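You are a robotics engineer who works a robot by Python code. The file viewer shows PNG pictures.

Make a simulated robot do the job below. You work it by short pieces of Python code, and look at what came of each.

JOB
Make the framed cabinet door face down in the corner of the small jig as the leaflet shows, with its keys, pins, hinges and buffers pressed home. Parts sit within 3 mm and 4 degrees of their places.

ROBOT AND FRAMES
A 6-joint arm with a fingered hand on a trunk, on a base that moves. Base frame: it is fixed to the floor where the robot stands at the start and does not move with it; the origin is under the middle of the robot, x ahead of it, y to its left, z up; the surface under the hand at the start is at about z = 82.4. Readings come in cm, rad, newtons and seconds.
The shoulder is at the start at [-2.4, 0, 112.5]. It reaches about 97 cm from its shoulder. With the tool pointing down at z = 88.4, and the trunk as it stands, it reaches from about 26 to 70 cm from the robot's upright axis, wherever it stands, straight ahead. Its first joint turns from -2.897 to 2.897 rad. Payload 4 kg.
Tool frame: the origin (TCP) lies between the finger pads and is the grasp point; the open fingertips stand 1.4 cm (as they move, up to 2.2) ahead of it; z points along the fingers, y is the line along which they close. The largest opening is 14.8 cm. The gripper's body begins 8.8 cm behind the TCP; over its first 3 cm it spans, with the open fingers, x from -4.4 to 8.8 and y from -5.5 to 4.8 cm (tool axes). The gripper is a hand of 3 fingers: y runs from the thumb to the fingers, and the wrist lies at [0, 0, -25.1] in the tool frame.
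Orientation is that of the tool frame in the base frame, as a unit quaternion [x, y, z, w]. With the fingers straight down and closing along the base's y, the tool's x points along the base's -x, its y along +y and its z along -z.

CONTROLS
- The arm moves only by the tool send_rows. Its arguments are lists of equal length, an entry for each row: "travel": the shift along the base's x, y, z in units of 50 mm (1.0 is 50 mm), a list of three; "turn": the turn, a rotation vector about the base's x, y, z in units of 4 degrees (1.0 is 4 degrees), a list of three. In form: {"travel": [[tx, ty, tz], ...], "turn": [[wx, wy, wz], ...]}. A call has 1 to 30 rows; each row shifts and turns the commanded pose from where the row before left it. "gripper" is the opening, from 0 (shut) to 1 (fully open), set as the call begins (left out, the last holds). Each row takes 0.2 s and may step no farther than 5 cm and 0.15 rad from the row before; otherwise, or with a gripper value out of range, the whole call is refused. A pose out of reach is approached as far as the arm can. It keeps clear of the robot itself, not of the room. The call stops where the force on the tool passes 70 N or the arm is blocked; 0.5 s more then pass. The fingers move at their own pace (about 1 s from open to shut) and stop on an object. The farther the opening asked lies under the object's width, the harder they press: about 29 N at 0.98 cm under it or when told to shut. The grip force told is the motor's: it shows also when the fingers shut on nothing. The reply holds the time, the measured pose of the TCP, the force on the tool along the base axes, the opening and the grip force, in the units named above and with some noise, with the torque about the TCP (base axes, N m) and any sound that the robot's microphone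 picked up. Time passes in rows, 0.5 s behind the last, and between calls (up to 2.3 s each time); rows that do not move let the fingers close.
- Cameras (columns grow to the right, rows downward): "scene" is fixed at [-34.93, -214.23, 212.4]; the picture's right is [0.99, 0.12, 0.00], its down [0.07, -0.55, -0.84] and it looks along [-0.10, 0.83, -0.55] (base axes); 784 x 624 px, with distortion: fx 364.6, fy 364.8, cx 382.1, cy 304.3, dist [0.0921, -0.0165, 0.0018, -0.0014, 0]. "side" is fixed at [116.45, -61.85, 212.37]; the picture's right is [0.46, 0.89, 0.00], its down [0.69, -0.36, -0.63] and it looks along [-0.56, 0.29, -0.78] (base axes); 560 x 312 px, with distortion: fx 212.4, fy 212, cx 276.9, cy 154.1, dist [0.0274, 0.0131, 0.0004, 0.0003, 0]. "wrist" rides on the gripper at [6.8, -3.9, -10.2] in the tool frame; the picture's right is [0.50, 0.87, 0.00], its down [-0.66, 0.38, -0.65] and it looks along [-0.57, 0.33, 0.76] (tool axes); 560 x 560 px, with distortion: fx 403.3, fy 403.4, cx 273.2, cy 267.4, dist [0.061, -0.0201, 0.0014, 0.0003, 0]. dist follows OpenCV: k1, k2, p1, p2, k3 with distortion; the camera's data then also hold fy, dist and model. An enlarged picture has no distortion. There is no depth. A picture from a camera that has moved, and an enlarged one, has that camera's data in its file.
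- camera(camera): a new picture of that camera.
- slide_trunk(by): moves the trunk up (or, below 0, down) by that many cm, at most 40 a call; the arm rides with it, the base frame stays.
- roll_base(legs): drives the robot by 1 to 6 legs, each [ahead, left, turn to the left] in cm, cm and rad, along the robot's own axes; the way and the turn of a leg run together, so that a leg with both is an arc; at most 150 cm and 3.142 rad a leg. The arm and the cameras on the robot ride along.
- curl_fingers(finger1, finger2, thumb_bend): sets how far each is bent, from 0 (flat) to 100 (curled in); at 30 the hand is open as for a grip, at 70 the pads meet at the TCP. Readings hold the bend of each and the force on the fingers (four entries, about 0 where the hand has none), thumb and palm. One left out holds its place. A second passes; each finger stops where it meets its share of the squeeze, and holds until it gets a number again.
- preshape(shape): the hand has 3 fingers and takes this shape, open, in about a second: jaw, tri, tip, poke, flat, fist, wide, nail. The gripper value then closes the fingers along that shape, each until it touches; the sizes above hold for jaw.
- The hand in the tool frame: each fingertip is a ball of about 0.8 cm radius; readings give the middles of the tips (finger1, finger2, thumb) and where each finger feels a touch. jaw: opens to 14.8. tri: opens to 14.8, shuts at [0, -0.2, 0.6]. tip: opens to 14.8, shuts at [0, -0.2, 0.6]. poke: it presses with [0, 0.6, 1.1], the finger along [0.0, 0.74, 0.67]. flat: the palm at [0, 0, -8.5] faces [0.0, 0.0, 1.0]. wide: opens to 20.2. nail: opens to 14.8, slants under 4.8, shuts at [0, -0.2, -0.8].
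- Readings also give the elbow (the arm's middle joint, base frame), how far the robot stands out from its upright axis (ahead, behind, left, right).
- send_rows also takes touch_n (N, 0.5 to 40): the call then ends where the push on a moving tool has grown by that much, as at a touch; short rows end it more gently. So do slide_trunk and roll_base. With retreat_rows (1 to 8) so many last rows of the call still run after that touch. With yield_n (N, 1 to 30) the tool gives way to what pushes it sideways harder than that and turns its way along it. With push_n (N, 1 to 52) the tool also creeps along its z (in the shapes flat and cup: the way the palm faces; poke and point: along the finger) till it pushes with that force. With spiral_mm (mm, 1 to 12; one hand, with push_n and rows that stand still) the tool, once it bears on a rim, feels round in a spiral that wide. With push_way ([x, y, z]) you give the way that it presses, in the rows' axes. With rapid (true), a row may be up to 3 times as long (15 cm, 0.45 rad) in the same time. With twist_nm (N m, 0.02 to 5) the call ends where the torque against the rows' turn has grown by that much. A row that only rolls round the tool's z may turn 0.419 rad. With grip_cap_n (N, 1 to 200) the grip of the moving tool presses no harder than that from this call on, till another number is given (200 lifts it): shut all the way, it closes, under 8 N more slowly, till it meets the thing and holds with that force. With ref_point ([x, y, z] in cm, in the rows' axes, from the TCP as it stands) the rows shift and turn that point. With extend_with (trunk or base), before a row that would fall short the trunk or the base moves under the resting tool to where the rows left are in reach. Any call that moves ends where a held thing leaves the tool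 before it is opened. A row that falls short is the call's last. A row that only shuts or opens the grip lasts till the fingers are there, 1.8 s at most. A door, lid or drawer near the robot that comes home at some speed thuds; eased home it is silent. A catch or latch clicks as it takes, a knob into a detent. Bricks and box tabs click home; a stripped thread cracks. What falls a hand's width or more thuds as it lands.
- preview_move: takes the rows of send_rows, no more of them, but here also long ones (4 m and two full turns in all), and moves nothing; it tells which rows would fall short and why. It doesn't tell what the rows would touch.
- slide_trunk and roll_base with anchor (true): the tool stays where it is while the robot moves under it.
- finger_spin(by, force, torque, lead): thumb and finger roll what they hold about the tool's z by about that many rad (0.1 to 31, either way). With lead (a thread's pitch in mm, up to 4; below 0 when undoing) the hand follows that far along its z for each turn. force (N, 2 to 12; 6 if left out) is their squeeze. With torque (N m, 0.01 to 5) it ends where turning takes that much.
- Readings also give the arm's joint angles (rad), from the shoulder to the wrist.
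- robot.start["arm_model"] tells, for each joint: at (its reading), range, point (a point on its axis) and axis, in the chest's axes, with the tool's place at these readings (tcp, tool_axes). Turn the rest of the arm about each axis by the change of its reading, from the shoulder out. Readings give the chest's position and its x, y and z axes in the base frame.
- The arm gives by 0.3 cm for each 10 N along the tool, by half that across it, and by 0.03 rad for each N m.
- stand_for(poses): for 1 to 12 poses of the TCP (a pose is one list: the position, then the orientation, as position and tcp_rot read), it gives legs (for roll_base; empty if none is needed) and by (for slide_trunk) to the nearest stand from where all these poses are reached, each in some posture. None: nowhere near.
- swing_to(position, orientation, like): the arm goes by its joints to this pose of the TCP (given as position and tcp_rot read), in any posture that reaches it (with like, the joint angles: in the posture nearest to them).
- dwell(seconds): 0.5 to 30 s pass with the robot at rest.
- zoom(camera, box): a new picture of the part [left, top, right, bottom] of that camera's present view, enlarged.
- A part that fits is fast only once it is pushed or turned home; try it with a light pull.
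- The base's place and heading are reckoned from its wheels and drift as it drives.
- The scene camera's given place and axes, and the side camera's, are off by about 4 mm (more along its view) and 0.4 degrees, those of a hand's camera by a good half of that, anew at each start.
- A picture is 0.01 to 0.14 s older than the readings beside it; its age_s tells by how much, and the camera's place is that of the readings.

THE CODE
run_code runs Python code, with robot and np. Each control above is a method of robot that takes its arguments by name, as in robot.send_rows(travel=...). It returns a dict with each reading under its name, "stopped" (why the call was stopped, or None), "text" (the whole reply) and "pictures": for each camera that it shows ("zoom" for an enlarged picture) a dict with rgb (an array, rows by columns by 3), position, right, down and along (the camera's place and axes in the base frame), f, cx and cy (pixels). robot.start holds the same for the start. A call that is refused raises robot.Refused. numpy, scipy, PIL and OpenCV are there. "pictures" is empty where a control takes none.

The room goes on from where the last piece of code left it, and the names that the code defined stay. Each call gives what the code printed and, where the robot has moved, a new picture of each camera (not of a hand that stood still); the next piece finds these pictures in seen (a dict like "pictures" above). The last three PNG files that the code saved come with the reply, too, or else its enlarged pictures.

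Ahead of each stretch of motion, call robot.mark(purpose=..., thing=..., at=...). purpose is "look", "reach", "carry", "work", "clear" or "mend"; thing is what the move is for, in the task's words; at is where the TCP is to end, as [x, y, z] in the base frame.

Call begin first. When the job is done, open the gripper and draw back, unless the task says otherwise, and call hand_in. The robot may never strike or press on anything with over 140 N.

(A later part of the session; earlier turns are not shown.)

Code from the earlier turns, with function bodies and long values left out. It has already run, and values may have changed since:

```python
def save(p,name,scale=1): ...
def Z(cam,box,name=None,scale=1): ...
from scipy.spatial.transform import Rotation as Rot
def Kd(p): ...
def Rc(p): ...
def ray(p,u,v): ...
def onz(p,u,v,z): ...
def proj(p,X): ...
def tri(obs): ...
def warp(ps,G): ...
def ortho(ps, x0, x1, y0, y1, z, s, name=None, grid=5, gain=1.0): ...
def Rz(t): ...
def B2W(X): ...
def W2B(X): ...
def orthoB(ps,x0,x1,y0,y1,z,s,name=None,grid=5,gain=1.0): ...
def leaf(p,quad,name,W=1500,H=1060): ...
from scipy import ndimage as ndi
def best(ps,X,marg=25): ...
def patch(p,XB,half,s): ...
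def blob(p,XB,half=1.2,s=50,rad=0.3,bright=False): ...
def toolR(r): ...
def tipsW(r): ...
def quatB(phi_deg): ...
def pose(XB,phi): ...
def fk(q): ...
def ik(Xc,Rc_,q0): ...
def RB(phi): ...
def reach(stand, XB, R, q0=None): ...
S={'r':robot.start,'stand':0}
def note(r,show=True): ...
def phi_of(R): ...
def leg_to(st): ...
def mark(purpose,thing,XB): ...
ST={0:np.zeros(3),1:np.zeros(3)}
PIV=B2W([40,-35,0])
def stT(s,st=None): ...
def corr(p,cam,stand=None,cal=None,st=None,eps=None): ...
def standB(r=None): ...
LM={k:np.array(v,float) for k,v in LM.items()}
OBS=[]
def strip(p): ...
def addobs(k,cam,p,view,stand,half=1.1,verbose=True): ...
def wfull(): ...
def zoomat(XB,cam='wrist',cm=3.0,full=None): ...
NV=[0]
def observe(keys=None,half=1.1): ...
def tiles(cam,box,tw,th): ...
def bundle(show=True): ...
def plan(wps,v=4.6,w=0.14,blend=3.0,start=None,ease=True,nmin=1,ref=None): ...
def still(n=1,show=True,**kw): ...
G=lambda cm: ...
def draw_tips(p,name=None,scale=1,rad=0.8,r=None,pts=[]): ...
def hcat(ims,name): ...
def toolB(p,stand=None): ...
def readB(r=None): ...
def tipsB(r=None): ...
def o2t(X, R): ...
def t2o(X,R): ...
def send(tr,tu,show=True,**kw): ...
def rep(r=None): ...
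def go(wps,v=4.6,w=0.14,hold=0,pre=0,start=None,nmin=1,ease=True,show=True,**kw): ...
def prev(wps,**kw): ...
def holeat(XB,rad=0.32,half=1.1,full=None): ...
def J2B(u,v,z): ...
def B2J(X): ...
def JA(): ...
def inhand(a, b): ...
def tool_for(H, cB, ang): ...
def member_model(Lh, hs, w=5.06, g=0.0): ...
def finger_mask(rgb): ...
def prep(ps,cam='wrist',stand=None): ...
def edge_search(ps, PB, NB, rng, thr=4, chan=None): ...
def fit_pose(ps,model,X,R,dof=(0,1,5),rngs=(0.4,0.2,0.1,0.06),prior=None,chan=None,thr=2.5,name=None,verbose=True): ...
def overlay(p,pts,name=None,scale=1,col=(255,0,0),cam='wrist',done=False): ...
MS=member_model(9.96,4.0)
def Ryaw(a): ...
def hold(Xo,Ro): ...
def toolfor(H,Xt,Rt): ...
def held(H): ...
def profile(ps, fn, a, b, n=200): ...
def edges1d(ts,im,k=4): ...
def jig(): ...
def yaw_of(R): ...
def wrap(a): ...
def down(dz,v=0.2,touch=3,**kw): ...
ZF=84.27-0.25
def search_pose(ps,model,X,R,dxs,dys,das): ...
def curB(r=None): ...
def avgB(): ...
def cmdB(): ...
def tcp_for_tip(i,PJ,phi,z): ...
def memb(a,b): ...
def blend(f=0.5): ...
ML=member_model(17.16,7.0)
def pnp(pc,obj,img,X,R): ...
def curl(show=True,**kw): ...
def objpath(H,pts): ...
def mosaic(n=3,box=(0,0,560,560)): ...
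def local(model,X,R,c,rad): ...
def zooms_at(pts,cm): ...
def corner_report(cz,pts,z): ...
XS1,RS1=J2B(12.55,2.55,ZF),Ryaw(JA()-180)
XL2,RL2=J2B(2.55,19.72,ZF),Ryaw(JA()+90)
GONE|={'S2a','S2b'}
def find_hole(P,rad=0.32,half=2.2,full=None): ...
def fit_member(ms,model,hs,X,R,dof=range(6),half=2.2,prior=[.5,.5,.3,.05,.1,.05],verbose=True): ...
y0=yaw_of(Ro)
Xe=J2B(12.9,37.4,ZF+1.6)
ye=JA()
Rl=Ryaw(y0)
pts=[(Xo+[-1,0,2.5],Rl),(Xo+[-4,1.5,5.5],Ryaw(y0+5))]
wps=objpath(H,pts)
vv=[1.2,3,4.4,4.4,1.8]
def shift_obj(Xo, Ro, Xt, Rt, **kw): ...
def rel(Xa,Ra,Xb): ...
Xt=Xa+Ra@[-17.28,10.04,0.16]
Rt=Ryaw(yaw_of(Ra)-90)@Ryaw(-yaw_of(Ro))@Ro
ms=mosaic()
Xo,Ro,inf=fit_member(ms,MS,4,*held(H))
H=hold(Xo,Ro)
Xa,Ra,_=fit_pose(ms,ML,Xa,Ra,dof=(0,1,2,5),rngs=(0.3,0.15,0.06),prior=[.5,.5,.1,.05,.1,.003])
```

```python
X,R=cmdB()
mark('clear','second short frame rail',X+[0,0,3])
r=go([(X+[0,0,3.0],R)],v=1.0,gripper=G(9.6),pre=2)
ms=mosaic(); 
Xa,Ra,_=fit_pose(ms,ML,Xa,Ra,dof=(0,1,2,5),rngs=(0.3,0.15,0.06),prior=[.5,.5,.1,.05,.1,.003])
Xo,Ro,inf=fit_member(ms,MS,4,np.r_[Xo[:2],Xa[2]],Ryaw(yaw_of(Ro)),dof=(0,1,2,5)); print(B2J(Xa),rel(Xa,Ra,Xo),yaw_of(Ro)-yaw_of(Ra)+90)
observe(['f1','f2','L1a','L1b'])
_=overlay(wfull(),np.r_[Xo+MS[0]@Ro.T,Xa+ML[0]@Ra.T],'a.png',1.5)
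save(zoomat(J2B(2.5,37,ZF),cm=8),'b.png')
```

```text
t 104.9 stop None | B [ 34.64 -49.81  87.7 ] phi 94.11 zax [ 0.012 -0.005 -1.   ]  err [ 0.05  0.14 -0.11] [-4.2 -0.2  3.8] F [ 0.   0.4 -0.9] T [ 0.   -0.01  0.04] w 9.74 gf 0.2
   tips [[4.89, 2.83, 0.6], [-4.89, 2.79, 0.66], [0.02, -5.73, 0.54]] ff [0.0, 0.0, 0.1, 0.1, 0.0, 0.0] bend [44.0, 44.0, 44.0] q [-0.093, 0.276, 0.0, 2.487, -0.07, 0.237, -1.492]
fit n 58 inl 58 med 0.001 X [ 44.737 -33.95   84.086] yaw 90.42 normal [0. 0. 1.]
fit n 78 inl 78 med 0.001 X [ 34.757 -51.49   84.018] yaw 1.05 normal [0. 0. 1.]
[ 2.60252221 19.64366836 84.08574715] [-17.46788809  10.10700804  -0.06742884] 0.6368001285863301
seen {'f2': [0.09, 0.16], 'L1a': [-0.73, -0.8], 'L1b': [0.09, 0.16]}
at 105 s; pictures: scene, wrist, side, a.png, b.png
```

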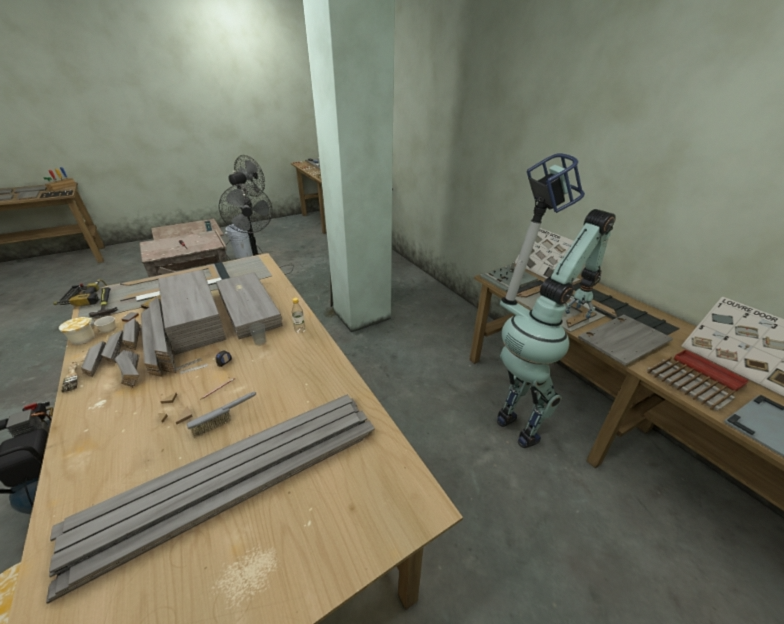

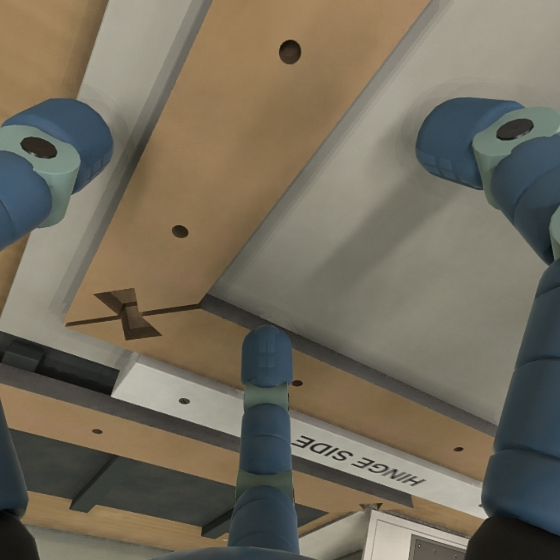

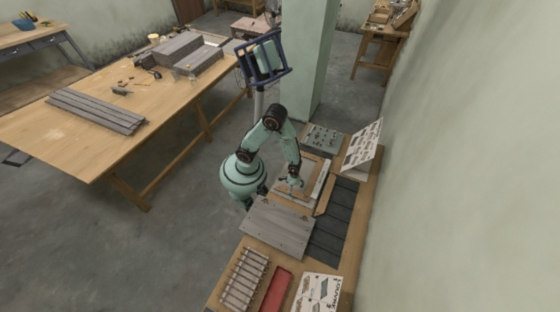

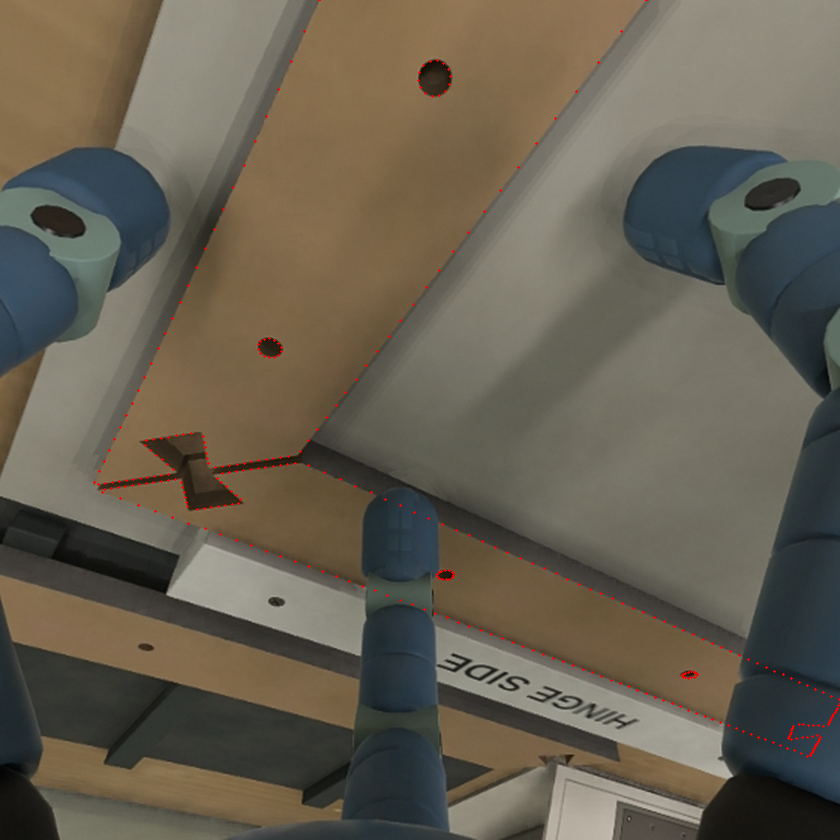

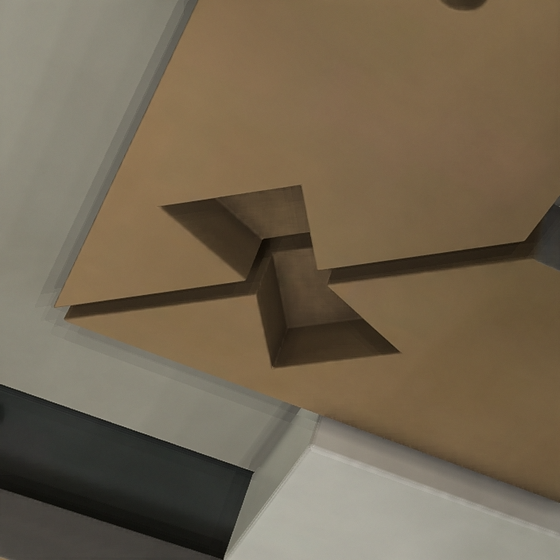

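```python
OBS[:]=[o for o in OBS if not(o['view']=='w%d'%NV[0] and o['k']=='L1a')]
XS2=XL2+RL2@[-17.47,10.09,0]; RS2=Ryaw(JA()+0.64)
def roll_to(st,via=None,**kw):
    legs=[]
    if via is not None:
        legs.append(leg_to(via)); x,y,h=via; th=np.radians(st[2]-h); d=Rz(np.radians(h)).T@np.array([st[0]-x,st[1]-y,0]); a=Rz(-th/2)@d/np.sinc(th/2/np.pi); legs.append([float(a[0]),float(a[1]),float(th)])
    else: legs=[leg_to(st)]
    r=robot.roll_base(legs=legs,**kw); n=max(ST)+1; ST[n]=ST[S['stand']].copy(); S['stand']=n; S['r']=r; S['cmd']=None; rep(r); print('stand',standB().round(2)); return r
c,Rm=memb('L1a','L1b'); Xg=c+Rm@[-3.0,1.3,0]; Xg[2]=84.7; phg=yaw_of(Rm)+90; print(Xg,phg)
for X,ph in [(Xg,phg),(J2B(21.3,16.8,84.7),0),(J2B(22.6,2.5,85),0),(J2B(22.6,37,85),0),((28,13,85),90),((12.6+22,-56,85),90)]:
    q,e=reach((-6.5,-29,0),X,RB(ph)); print(np.round(X,1),q.round(2),round(e,2))
mark('reach','second long frame stile',Xg)
r=roll_to((-6.5,-29,0))
```

```text
[ 57.53825735 -38.95207926  84.7       ] 0.3321801832554456
[ 57.5 -39.   84.7] [ 0.15  1.03  0.    0.94  0.02  1.04 -0.16] 0.0
[ 26.  -31.2  84.7] [ 0.06  0.43  0.    2.33  0.03  0.25 -0.09] 0.0
[ 24.7 -16.9  85. ] [-0.35  0.43  0.    2.31 -0.16  0.28  0.5 ] 0.0
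[ 24.8 -51.4  85. ] [ 0.58  0.5   0.    2.16  0.2   0.37 -0.76] 0.0
[28 13 85] [-0.85  0.78  0.    1.57 -0.15  0.71 -0.61] 0.0
[ 34.6 -56.   85. ] [ 0.55  0.66  0.    1.77  0.12  0.6  -2.22] 0.0
t 107.8 stop None | B [ 21.98 -27.03  87.78] phi 95.17 zax [ 0.011 -0.003 -1.   ]  F [ 0.5 -0.1  0.6] T [-0.01 -0.02  0.01] w 9.74 gf 0.0
   tips [[4.89, 2.83, 0.6], [-4.89, 2.79, 0.66], [0.02, -5.73, 0.54]] ff [0.1, 0.1, 0.0, 0.1, 0.0, 0.0] bend [44.0, 44.0, 44.0] q [-0.091, 0.272, 0.0, 2.487, -0.07, 0.239, -1.496]
stand [ -6.32 -30.1    0.5 ]
at 108 s; pictures: scene, wrist, side
```

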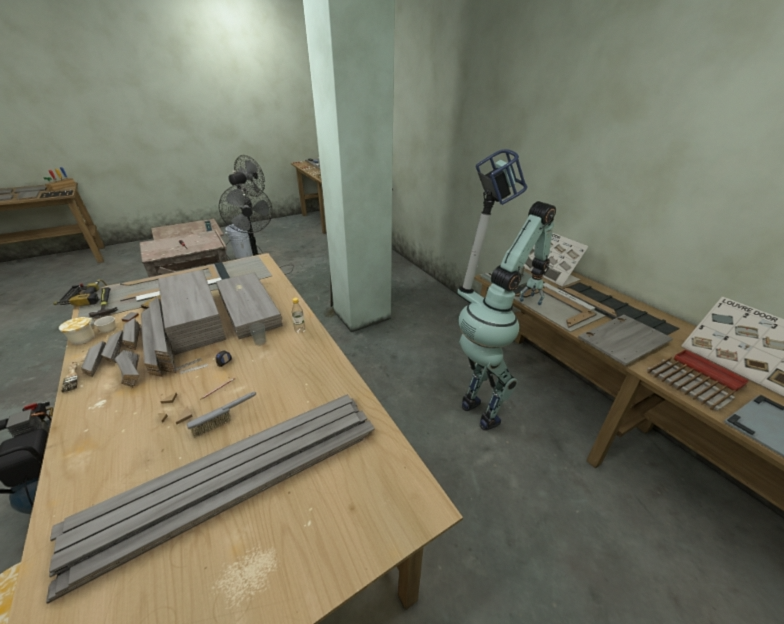

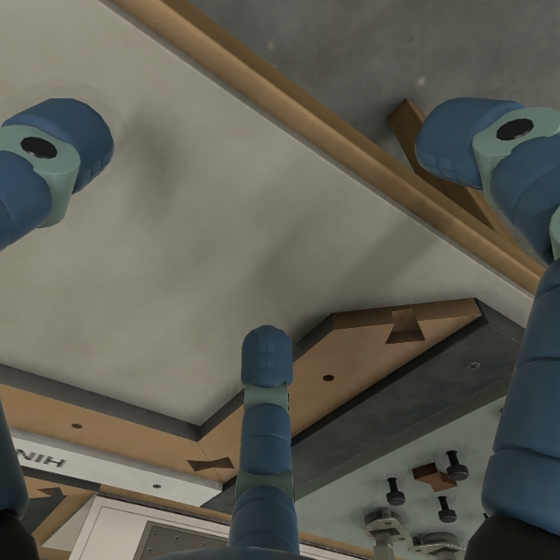

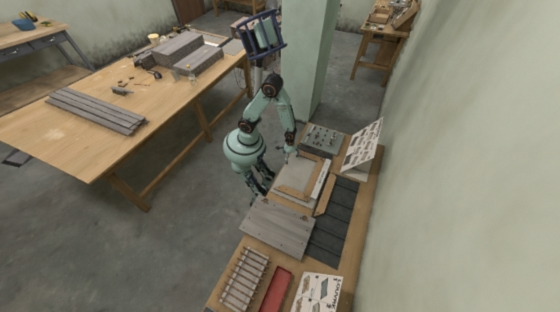

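```python
def join(parts,c):
    P=[];N=[]
    for m,X,R in parts: P.append(X+m[0]@R.T-c); N.append(m[1]@R.T)
    return np.concatenate(P),np.concatenate(N)
def apply_reg(c,Xf,Rf,f=1.0):
    # a model expected at (c, I) was found at (Xf,Rf): correct this stand's odometry offset
    a=-f*np.radians(yaw_of(Rf)); cw=B2W(Xf+f*(c-Xf)); xw=B2W(Xf); Rs,ts=stT(S['stand'])
    Rn=Rz(a)@Rs; tn=Rz(a)@(ts-xw)+cw; d=tn-(PIV-Rn@PIV); ST[S['stand']]=np.array([d[0],d[1],ST[S['stand']][2]+a])
ms=mosaic(); c=J2B(8,8,ZF+0.06)
MJ=join([(MS,XS1+[0,0,.06],RS1),(ML,XL2+[0,0,.06],RL2)],c)
h=find_hole(XS1+RS1@[4,0,0]); print(h-(XS1+RS1@[4,0,0]))
Xf,Rf,inf=fit_pose(ms,MJ,c+(h-(XS1+RS1@[4,0,0]))*[1,1,0],np.eye(3),dof=(0,1,2,5),rngs=(0.4,0.25,0.15,0.08,0.06)); print(Xf-c)
_=overlay(wfull(),Xf+MJ[0]@Rf.T,'a.png',1.5)
apply_reg(c,Xf,Rf); print(ST,standB())
hh=holeat(LM['f1']+[0,0,Xf[2]-c[2]]); print(hh and hh[0]-LM['f1'])
tray1=[zoomat(P,cm=9) for P in ([35.8,-1.7,84.5],[45,3,85],[46,10,85])]
hcat([p['rgb'] for p in tray1 if p is not None],'b.png'); tray1=prep([p for p in tray1 if p is not None])
```

```text
[-0.14  0.26  0.  ]
fit n 76 inl 76 med 0.001 X [ 39.138 -22.122  84.068] yaw 0.22 normal [0. 0. 1.]
[-0.14272623  0.21137544 -0.0120129 ]
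{0: array([0., 0., 0.]), 1: array([ 0.27967825, -0.07371033, -0.0019933 ]), 2: array([ 0.48234396, -0.190987  , -0.00586144])} [ -6.2033111  -30.13332235   0.27830814]
[ 0.21519046 -0.00086814 -0.0120129 ]
at 108 s; pictures: a.png, b.png
```

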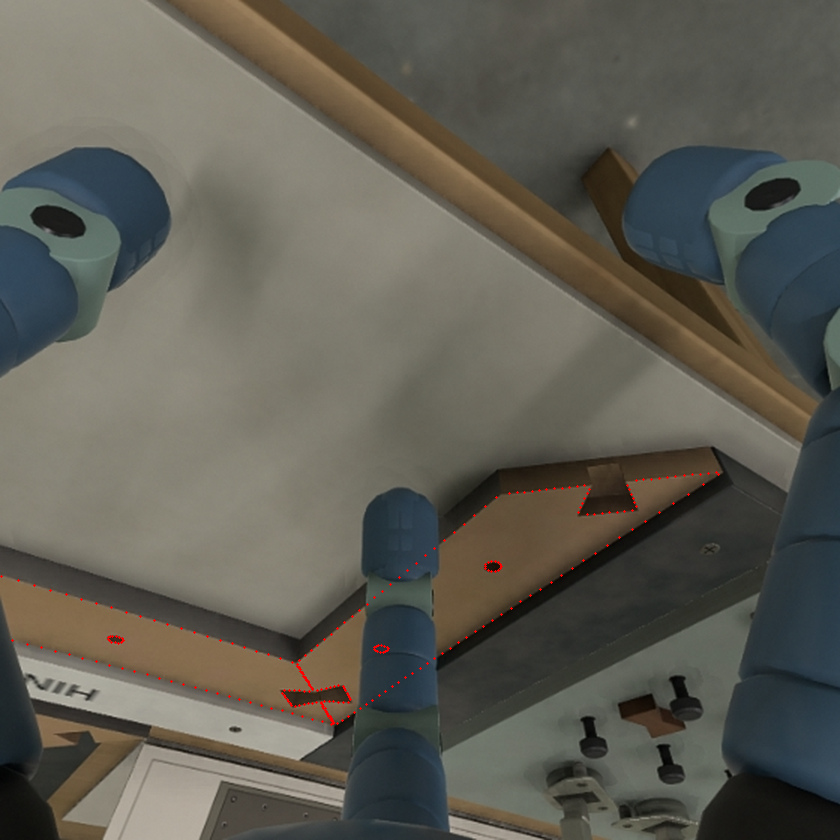

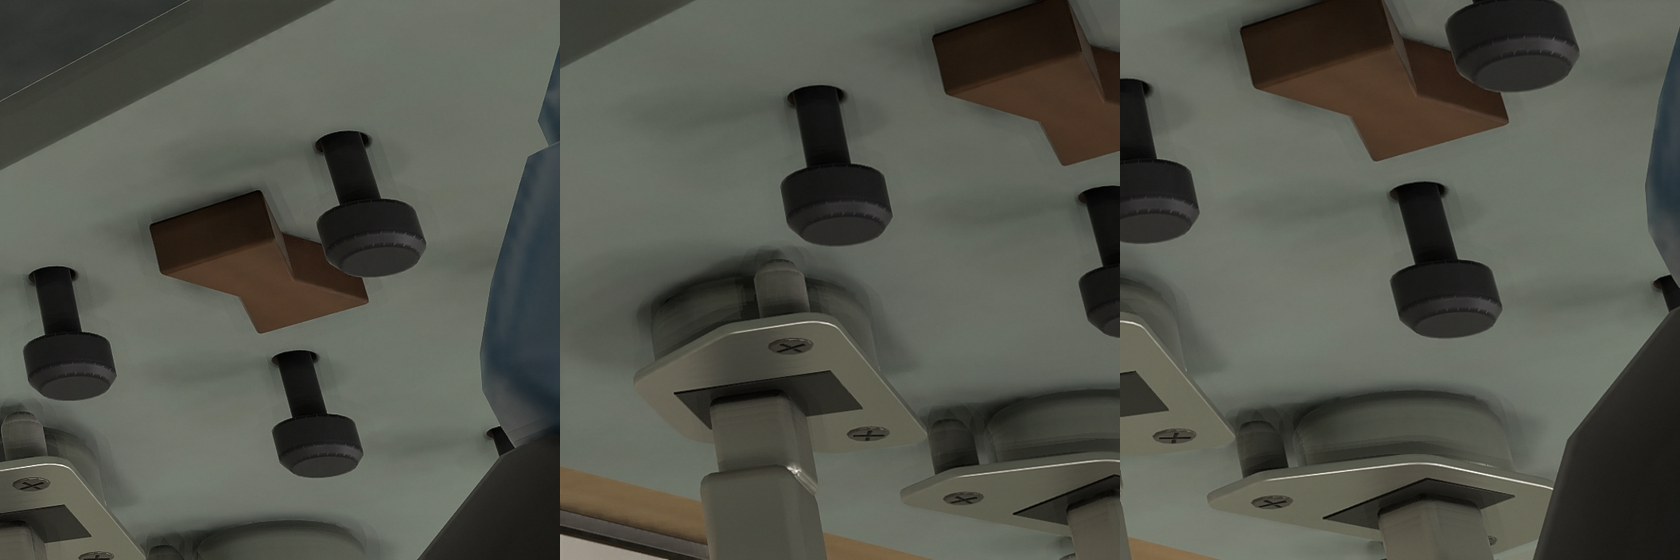

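```python
c,Rm=memb('L1a','L1b'); Xg=c+Rm@[-2.4,1.2,0]+[0.15,0,0]; Xg[2]=84.75; phg=yaw_of(Rm)+90
X,R=cmdB()
wps=[(X+[4,-1,2],phi_of(R)-12),(Xg+[-4,1,4.5],phg),(Xg+[0,0,2.1],phg)]
r=go(wps,v=[3,4.6,2],w=0.145,gripper=G(7.6))
ms=mosaic(); Xo,Ro,inf=fit_member(ms,ML,7,c+[0.15,0,0.1],Rm,dof=(0,1,2,5)); XL1,RL1=Xo,Ro; print(c)
_=overlay(wfull(),Xo+ML[0]@Ro.T,'a.png',1.2)
```

```text
t 111.4 stop None | B [ 57.55 -39.6   86.72] phi 0.45 zax [-0.005 -0.001 -1.   ]  err [-0.04 -0.04 -0.13] [-1.3  5.2  2.1] F [ 0.7 -0.1 -1.5] T [-0.    0.01 -0.02] w 7.54 gf 0.2
   tips [[4.03, 2.27, 0.53], [-3.99, 2.27, 0.64], [0.06, -4.56, 0.6]] ff [0.1, 0.0, 0.1, 0.0, 0.1, 0.1] bend [50.0, 50.0, 50.0] q [0.148, 0.972, 0.0, 0.997, 0.019, 1.044, -0.161]
fit n 80 inl 75 med 0.003 X [ 56.428 -42.23   84.478] yaw -89.74 normal [0. 0. 1.]
[ 56.25567202 -41.95956573  84.3868375 ]
at 111 s; pictures: scene, wrist, side, a.png
```

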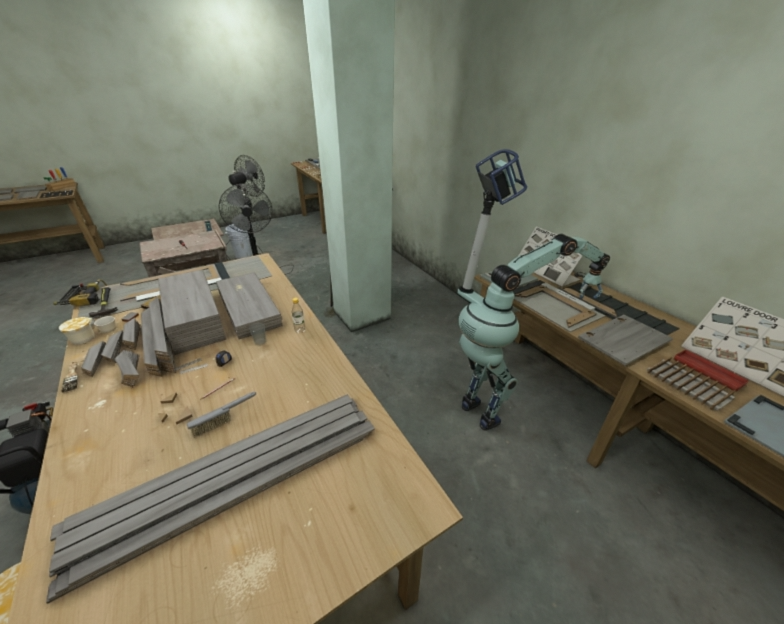

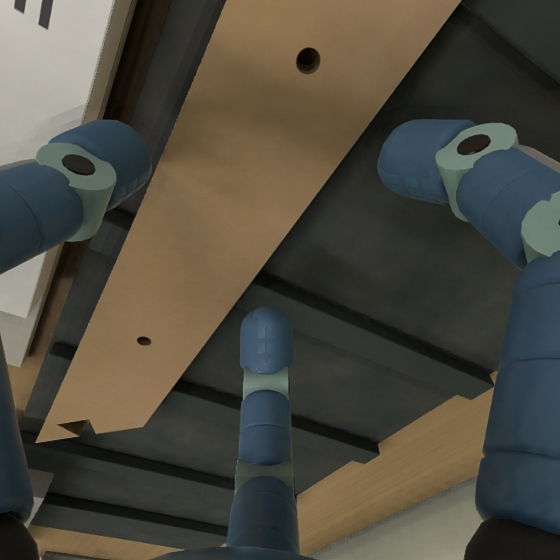

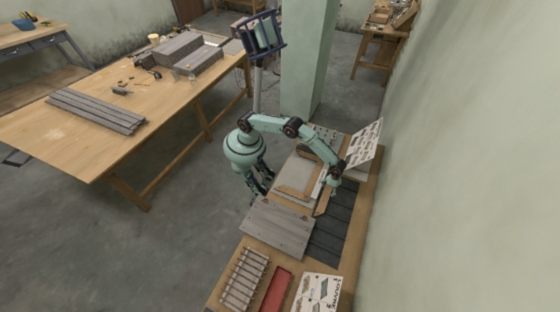

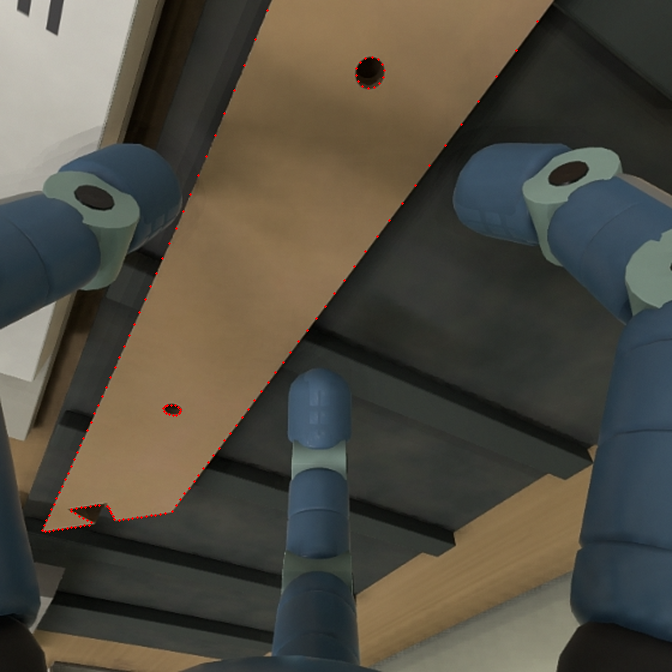

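```python
def goto_rel(Xt,Rt,f=0.7,via=[],**kw):
    # target given in this view's coordinates; trust the view by f
    Xc,Rc_=cmdB(); Xm,Rm_=curB(); off=f*(Xc-Xm)
    Rt=RB(Rt) if np.isscalar(Rt) else Rt
    D=Rot.from_rotvec(f*0.6*Rot.from_matrix(Rc_@Rm_.T).as_rotvec()).as_matrix()
    return go([(np.array(v)+off,D@Rt) for v in via]+[(np.array(Xt)+off,D@Rt)],**kw)
Xg=XL1+RL1@[-2.6,1.2,0.25]; phg=yaw_of(RL1)+90
r=goto_rel(Xg,phg,v=0.6,touch_n=5)
r=curl(finger1=59,finger2=59,thumb_bend=62)
GONE|={'L1a','L1b'}
ms=mosaic(); Xo,Ro,inf=fit_member(ms,ML,7,XL1,RL1); H=hold(Xo,Ro); print(H)
_=overlay(wfull(),Xo+ML[0]@Ro.T,'a.png',1.2)
```

```text
t 112.8 stop None | B [ 57.41 -39.76  84.62] phi 0.52 zax [-0.004 -0.001 -1.   ]  err [-0.24 -0.17 -0.2 ] [-1.8  6.2  5.5] F [-0.9  0.5 -0.3] T [0.02 0.02 0.02] w 7.58 gf 0.1
   tips [[4.03, 2.27, 0.53], [-3.99, 2.27, 0.64], [0.06, -4.56, 0.6]] ff [0.1, 0.0, 0.1, 0.0, 0.3, 0.0] bend [50.0, 50.0, 49.0] q [0.148, 1.007, 0.0, 0.99, 0.021, 1.016, -0.161]
t 113.9 stop None | B [ 57.5  -39.62  84.89] phi 0.42 zax [-0.005 -0.003 -1.   ]  err [-0.15 -0.02  0.07] [-3.9  7.2  3.8] F [-0.7 -0.4  4.1] T [-0.01  0.16 -0.02] w 5.4 gf 16.3
   tips [[3.04, 2.24, 0.85], [-3.15, 2.34, 0.77], [0.05, -3.95, 0.93]] ff [7.8, 7.7, 0.1, 0.0, 16.4, 0.0] bend [53.0, 54.0, 58.0] q [0.147, 1.005, 0.0, 0.986, 0.019, 1.025, -0.159]
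   >> mean force: [-0.69, -1.14, 2.13]
   >> touch: [[3.12, 1.65, 0.71], [-3.06, 1.6, 0.82], [-0.03, -3.39, 0.97]]
fit n 79 inl 78 med 0.001 X [ 56.669 -42.265  84.464] yaw -90.26 normal [-1.760e-02  8.000e-04  9.998e-01]
(array([-2.63905932, -0.84385864,  0.4421643 ]), array([[-0.99992557, -0.01196442, -0.00238559],
       [-0.01190738,  0.99967269, -0.02264333],
       [ 0.00265572, -0.02261324, -0.99974076]]))
at 114 s; pictures: scene, wrist, side, a.png
```

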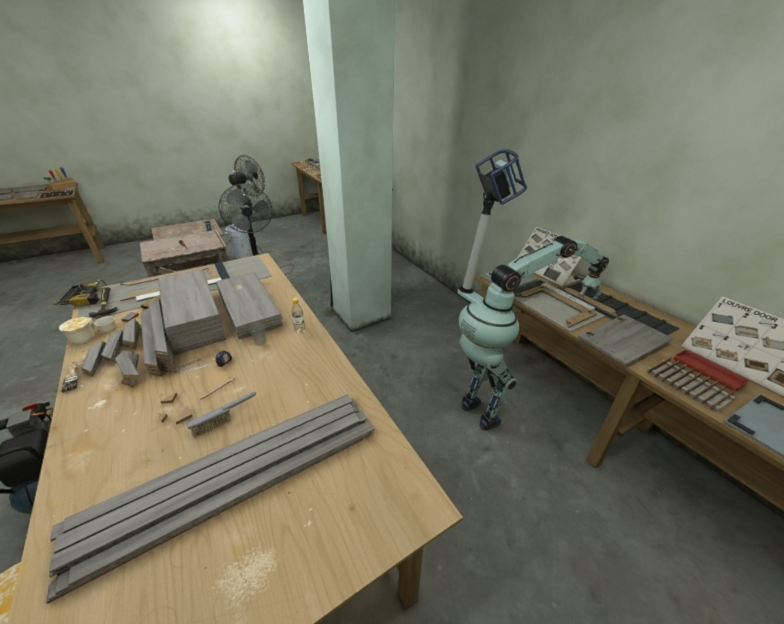

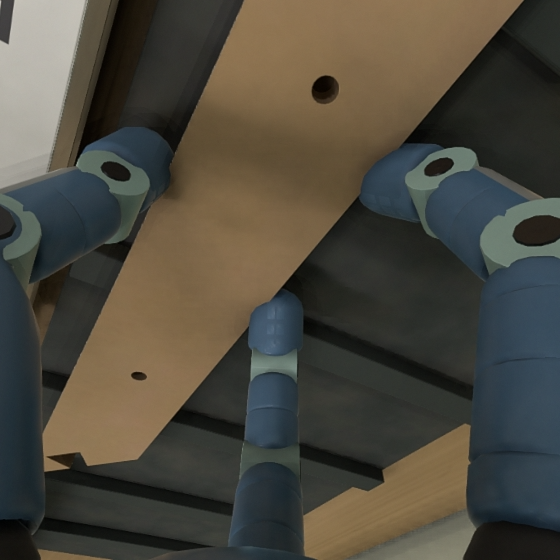

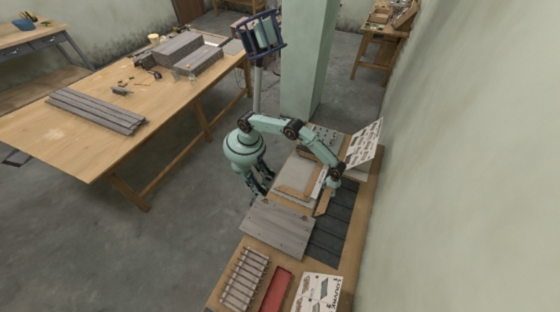

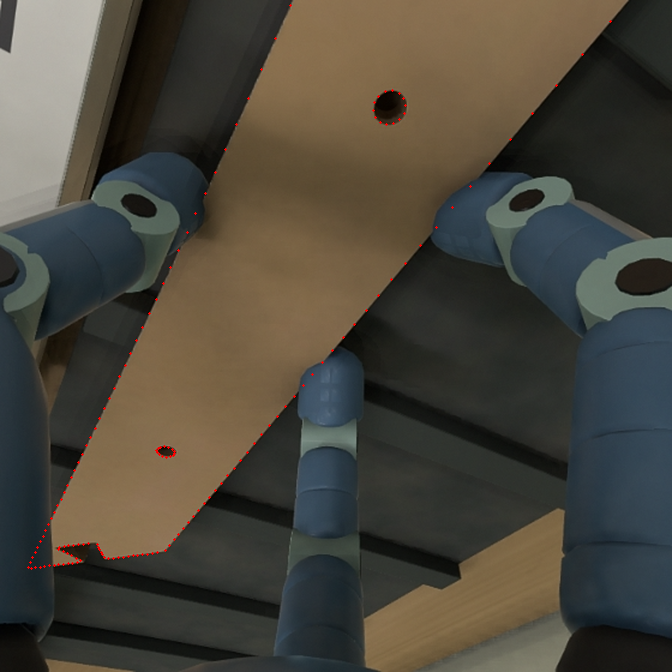

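```python
Xe=J2B(23.15,19.77,ZF+1.6); Re=Ryaw(JA()-90)
pts=[(Xo+[-0.5,0.2,3.0],Re),(Xe+[3,-0.5,2.0],Re),(Xe,Re)]
wps=objpath(H,pts); vv=[1.3,4.2,1.6]; prev(wps,v=vv)
mark('carry','second long frame stile',wps[-1][0]-[-0.5,0,1.5])
r=go(wps,v=vv)
ms=mosaic(); Xo,Ro,inf=fit_member(ms,ML,7,*held(H)); H=hold(Xo,Ro); print(H,B2J(Xo))
Xb,Rb,_=fit_member(ms,MS,4,XS2+[0,0,0.06],RS2,dof=(0,1,2,5)); print(B2J(Xb),B2J(XS2),yaw_of(Rb)-JA())
Xa,Ra,_=fit_pose(ms,ML,np.r_[(XL2+Xb-XS2)[:2],Xb[2]],RL2,dof=(0,1,5),rngs=(0.3,0.15,0.06),prior=[.5,.5,.1,.05,.1,.003]); print(B2J(Xa),rel(Xa,Ra,Xb),rel(Xa,Ra,Xo),yaw_of(Ro)-yaw_of(Ra)+180)
_=overlay(wfull(),np.r_[Xo+ML[0]@Ro.T,Xa+ML[0]@Ra.T,Xb+MS[0]@Rb.T],'a.png',1.5)
```

```text
14 rows every row is in reach
fingertips at the last pose, as now bent (base frame): [[38.4, -6.4, 85.2], [42.1, -11.3, 85.2], [35.4, -12.7, 85.1]]
t 117.0 stop None | B [ 24.72 -31.48  86.02] phi 0.83 zax [-0.024 -0.003 -1.   ]  err [-0.28  0.05 -0.01] [ 0.1  1.4 -2.5] F [-0.4 -0.2 -1.8] T [0.01 0.   0.  ] w 5.39 gf 15.3
   tips [[3.04, 2.24, 0.85], [-3.15, 2.34, 0.77], [0.05, -3.95, 0.93]] ff [7.8, 7.3, 0.0, 0.0, 15.4, 0.0] bend [53.0, 54.0, 59.0] q [0.045, 0.374, 0.0, 2.377, 0.009, 0.283, -0.065]
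   >> touch: [[3.09, 1.7, 0.78], [-3.07, 1.71, 0.73], [0.03, -3.41, 1.0]]
fit n 75 inl 75 med 0.003 X [ 23.95  -34.123  85.476] yaw -89.79 normal [-0.0185 -0.0104  0.9998]
(array([-2.6340769 , -0.79029865,  0.57291645]), array([[-0.99986186, -0.01105779, -0.01240843],
       [-0.01051982,  0.99903626, -0.04261307],
       [ 0.01286769, -0.04247664, -0.99901458]])) [23.39048308 19.71068282 85.47620378]
fit n 28 inl 28 med 0.001 X [ 34.289 -51.536  84.244] yaw 0.92 normal [0. 0. 1.]
[13.14006975 37.17610481 84.24387866] [12.64 37.19 84.02] 0.629199541803914
fit n 27 inl 27 med 0.001 X [ 44.411 -33.982  84.244] yaw 90.15 normal [0. 0. 1.]
[ 2.92932648 19.67411424 84.24387866] [-17.52795623  10.16610558   0.        ] [-0.08871455 20.46099696  1.23232511] 0.06759588915230097
at 117 s; pictures: scene, wrist, side, a.png
```

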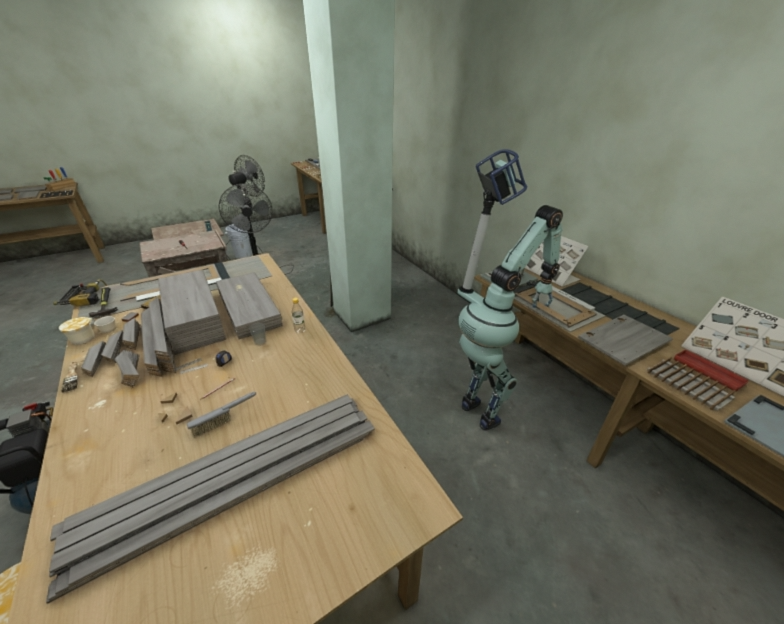

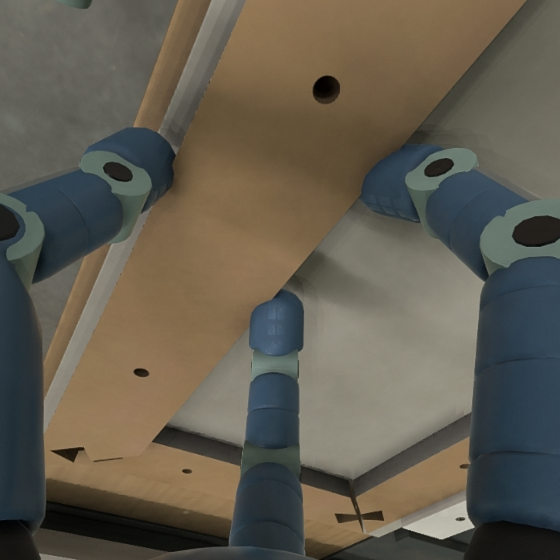

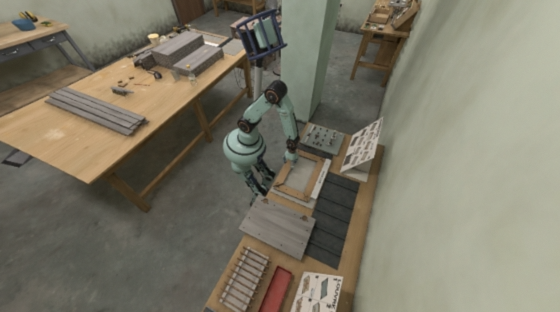

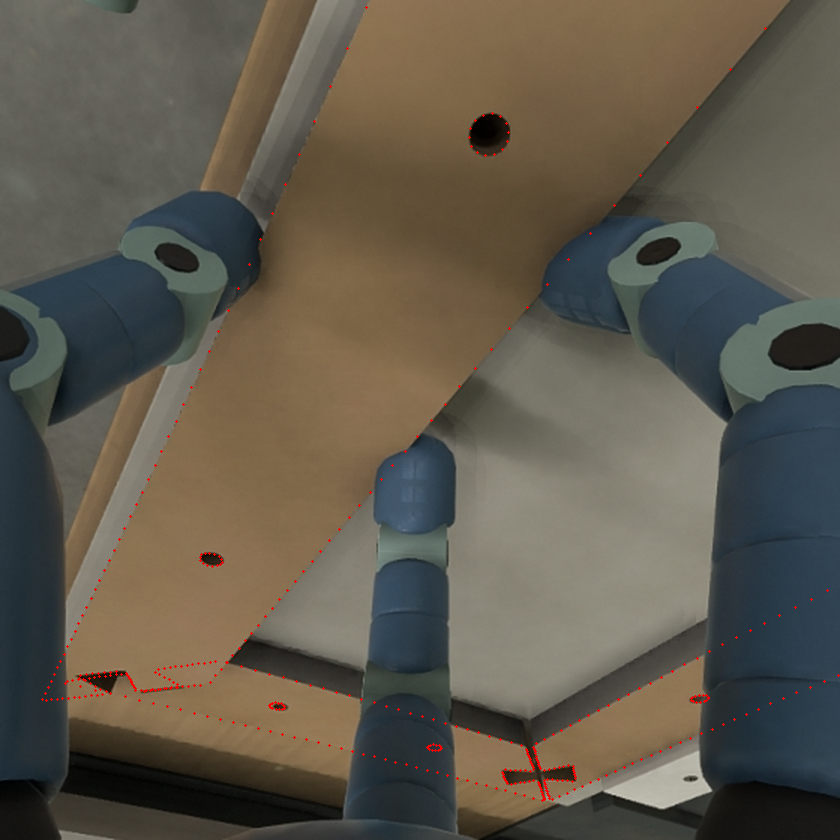

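```python
Xt=Xa+Ra@[-0.03,20.30,0]; Xt[2]=84.55; Rt=Rot.from_rotvec([-0.003,0,0]).as_matrix()@Ryaw(yaw_of(Ra)-180+0.08)
r=shift_obj(Xo,Ro,Xt,Rt,v=0.35,touch_n=3)
r=down(0.7,v=0.15,touch=2.5)
ms=mosaic(); Xo,Ro,inf=fit_member(ms,ML,7,*held(H)); H=hold(Xo,Ro); print(H,B2J(Xo))
Xb,Rb,_=fit_member(ms,MS,4,Xb,Rb,dof=(0,1,2,5)); print(B2J(Xb),B2J(XS2),yaw_of(Rb)-JA())
Xa,Ra,_=fit_pose(ms,ML,np.r_[Xa[:2],Xb[2]],Ra,dof=(0,1,5),rngs=(0.3,0.15,0.06),prior=[.5,.5,.1,.05,.1,.003]); print(B2J(Xa),rel(Xa,Ra,Xb),rel(Xa,Ra,Xo),yaw_of(Ro)-yaw_of(Ra)+180)
_=overlay(wfull(),np.r_[Xo+ML[0]@Ro.T,Xa+ML[0]@Ra.T,Xb+MS[0]@Rb.T],'a.png',1.5)
save(zoomat(J2B(22.8,37,ZF),cm=8),'b.png')
save(zoomat(J2B(20,8,ZF),cam='side',cm=30),'c.png',2)
```

```text
t 118.6 stop None | B [ 25.2  -31.41  85.06] phi 0.86 zax [-0.046 -0.017 -0.999]  err [ 0.03  0.05 -0.  ] [-0.7  5.1 -1.8] F [ 0.7  0.3 -2.8] T [ 0.04 -0.01 -0.01] w 5.38 gf 15.4
   tips [[3.04, 2.24, 0.85], [-3.15, 2.34, 0.77], [0.05, -3.95, 0.93]] ff [7.9, 7.5, 0.1, 0.1, 15.5, 0.0] bend [53.0, 54.0, 59.0] q [0.031, 0.41, 0.0, 2.347, -0.047, 0.297, 0.005]
   >> touch: [[3.11, 1.7, 0.87], [-3.01, 1.72, 0.71], [-0.04, -3.35, 0.97]]
t 120.0 stop stopped in row 4: the force on the tool changed by as much as was asked; the commanded pose now lies on the row's line, as far along as the tool got | B [ 25.02 -31.45  84.6 ] phi 0.86 zax [-0.044 -0.014 -0.999]  F [ 0.2 -0.2 -0.4] T [ 0.09 -0.03  0.  ] w 5.34 gf 16.3
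   tips [[3.0, 2.24, 0.84], [-3.15, 2.34, 0.77], [0.05, -3.95, 0.93]] ff [9.8, 7.2, 0.1, 0.1, 15.5, 0.1] bend [53.0, 54.0, 59.0] q [0.033, 0.421, 0.0, 2.347, -0.044, 0.283, -0.002]
   >> touch: [[3.14, 1.77, 0.98], [-3.06, 1.67, 0.8], [0.02, -3.36, 1.01]]
   >> stopped in row 4: the force on the tool changed by as much as was asked; the commanded pose now lies on the row's line, as far along as the tool got
fit n 75 inl 75 med 0.002 X [ 24.243 -34.101  84.097] yaw -89.76 normal [ 0.0084 -0.0036  1.    ]
(array([-2.63265168, -0.79282824,  0.57088727]), array([[-0.99978973, -0.01132854, -0.01709153],
       [-0.01070252,  0.99928417, -0.03628461],
       [ 0.01749037, -0.03609405, -0.99919532]])) [23.09736446 19.69012699 84.09710982]
fit n 42 inl 42 med 0.001 X [ 34.541 -51.767  84.005] yaw 0.96 normal [0. 0. 1.]
[12.88976224 37.40921732 84.00536101] [12.64 37.19 84.02] 0.6707938254533599
fit n 21 inl 21 med 0.001 X [ 44.616 -34.204  84.005] yaw 90.31 normal [0. 0. 1.]
[ 2.72475902 19.897782   84.00536101] [-17.50826264  10.17046688   0.        ] [ 0.21401194 20.37253966  0.09174881] -0.07490726078671628
at 120 s; pictures: scene, wrist, side, a.png, b.png, c.png
```

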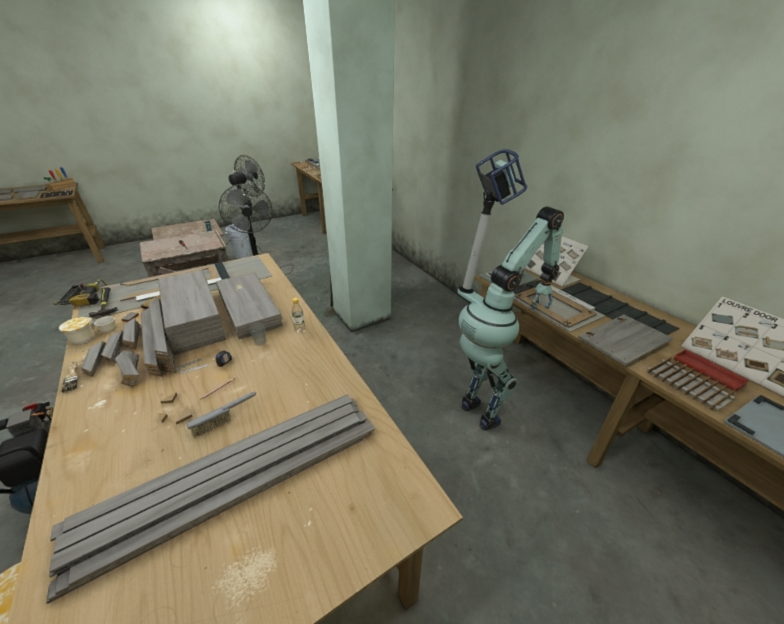

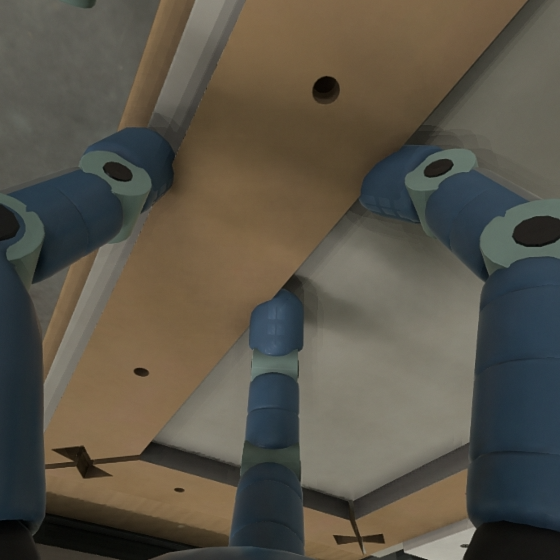

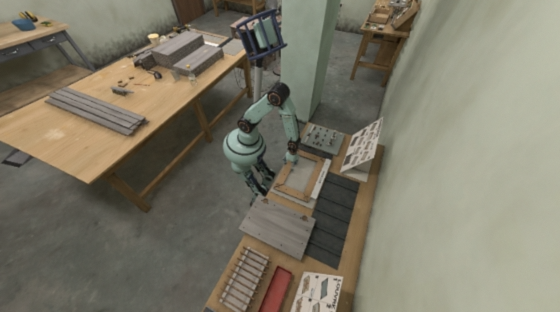

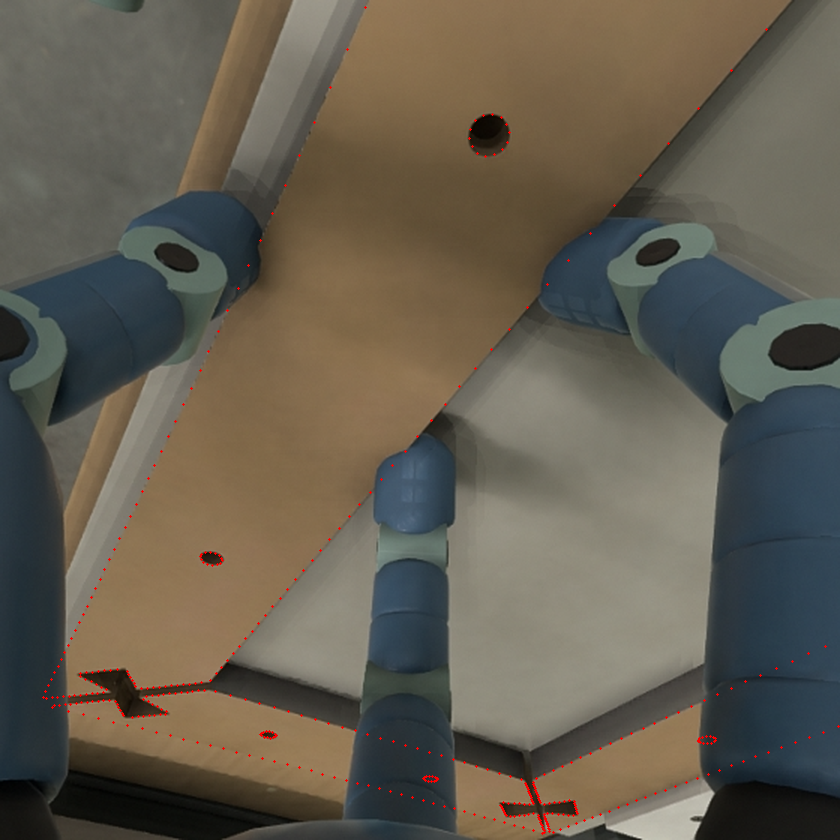

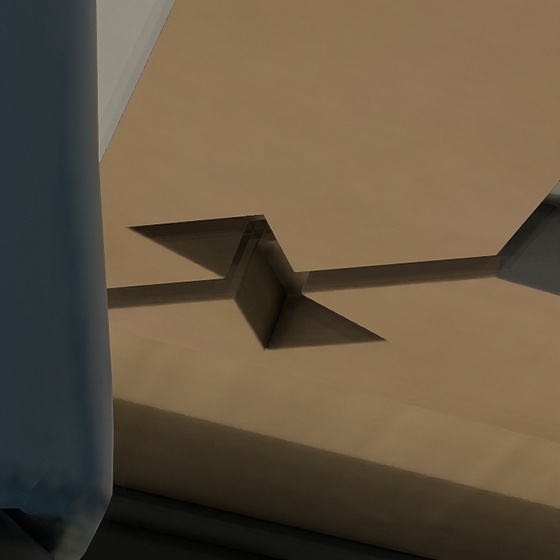

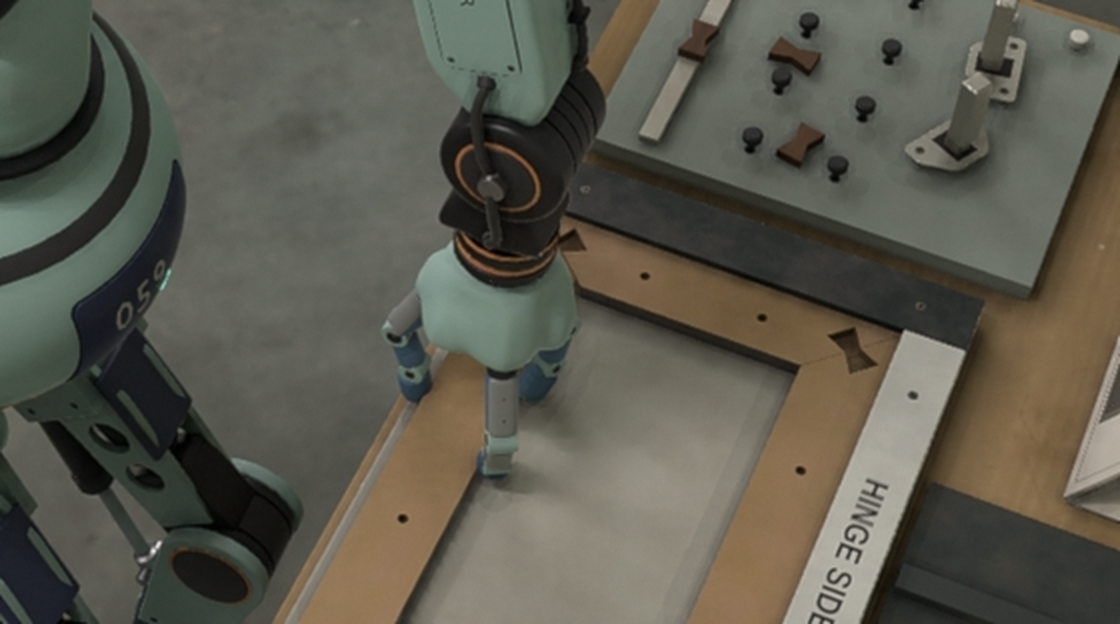

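```python
X,R=cmdB()
r=go([(X+Ryaw(JA())@[0.28,-0.16,0.04],R)],v=0.2,hold=1,ease=False)
ms=mosaic(); Xo,Ro,inf=fit_member(ms,ML,7,*held(H)); H=hold(Xo,Ro); print(H,B2J(Xo))
def fit_right(ms,zlist):
    out=[]
    for z in zlist:
        c=J2B(8,33,z); M=join([(MS,np.r_[XS2[:2],z],RS2),(ML,np.r_[XL2[:2],z],RL2)],c)
        Xf,Rf,inf=fit_pose(ms,M,c+[-0.15,-0.15,0],np.eye(3),dof=(0,1,2,5),rngs=(0.4,0.25,0.15,0.08,0.06)); 
        Xa=Xf+Rf@(np.r_[XL2[:2],z]-c); out.append((Xa,Rf@RL2))
    return out[0]
Xa,Ra=fit_right(ms,[84.03]); print(B2J(Xa),rel(Xa,Ra,Xo),yaw_of(Ro)-yaw_of(Ra)+180)
save(zoomat(J2B(22.8,37,ZF),cm=8),'b.png')
```

```text
t 120.7 stop None | B [ 25.49 -31.69  84.71] phi 0.81 zax [-0.045 -0.017 -0.999]  err [ 0.13 -0.05  0.02] [-2.9  0.4 -0.7] F [-0.1 -0.4 -1.7] T [0.05 0.03 0.02] w 5.34 gf 15.8
   tips [[3.0, 2.24, 0.84], [-3.15, 2.34, 0.77], [0.05, -3.95, 0.93]] ff [8.0, 7.5, 0.1, 0.0, 15.5, 0.0] bend [53.0, 54.0, 59.0] q [0.038, 0.424, 0.0, 2.335, -0.045, 0.293, -0.005]
   >> touch: [[2.95, 1.74, 0.81], [-3.08, 1.72, 0.82], [0.03, -3.49, 1.04]]
fit n 73 inl 73 med 0.002 X [ 24.716 -34.338  84.214] yaw -89.80 normal [ 0.0076 -0.      1.    ]
(array([-2.63253808, -0.79315765,  0.57069016]), array([[-0.99980141, -0.01132016, -0.01639966],
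       [-0.01069758,  0.99923688, -0.03756566],
       [ 0.01681241, -0.03738275, -0.99915956]])) [22.62554767 19.92993161 84.21380081]
fit n 12 inl 12 med 0.002 X [ 39.322 -47.543  84.147] yaw -0.34 normal [0. 0. 1.]
[ 2.55715874 19.9620715  84.14700984] [-0.08835703 20.06822016  0.06679097] 0.2466545500402333
at 121 s; pictures: scene, wrist, side, b.png
```

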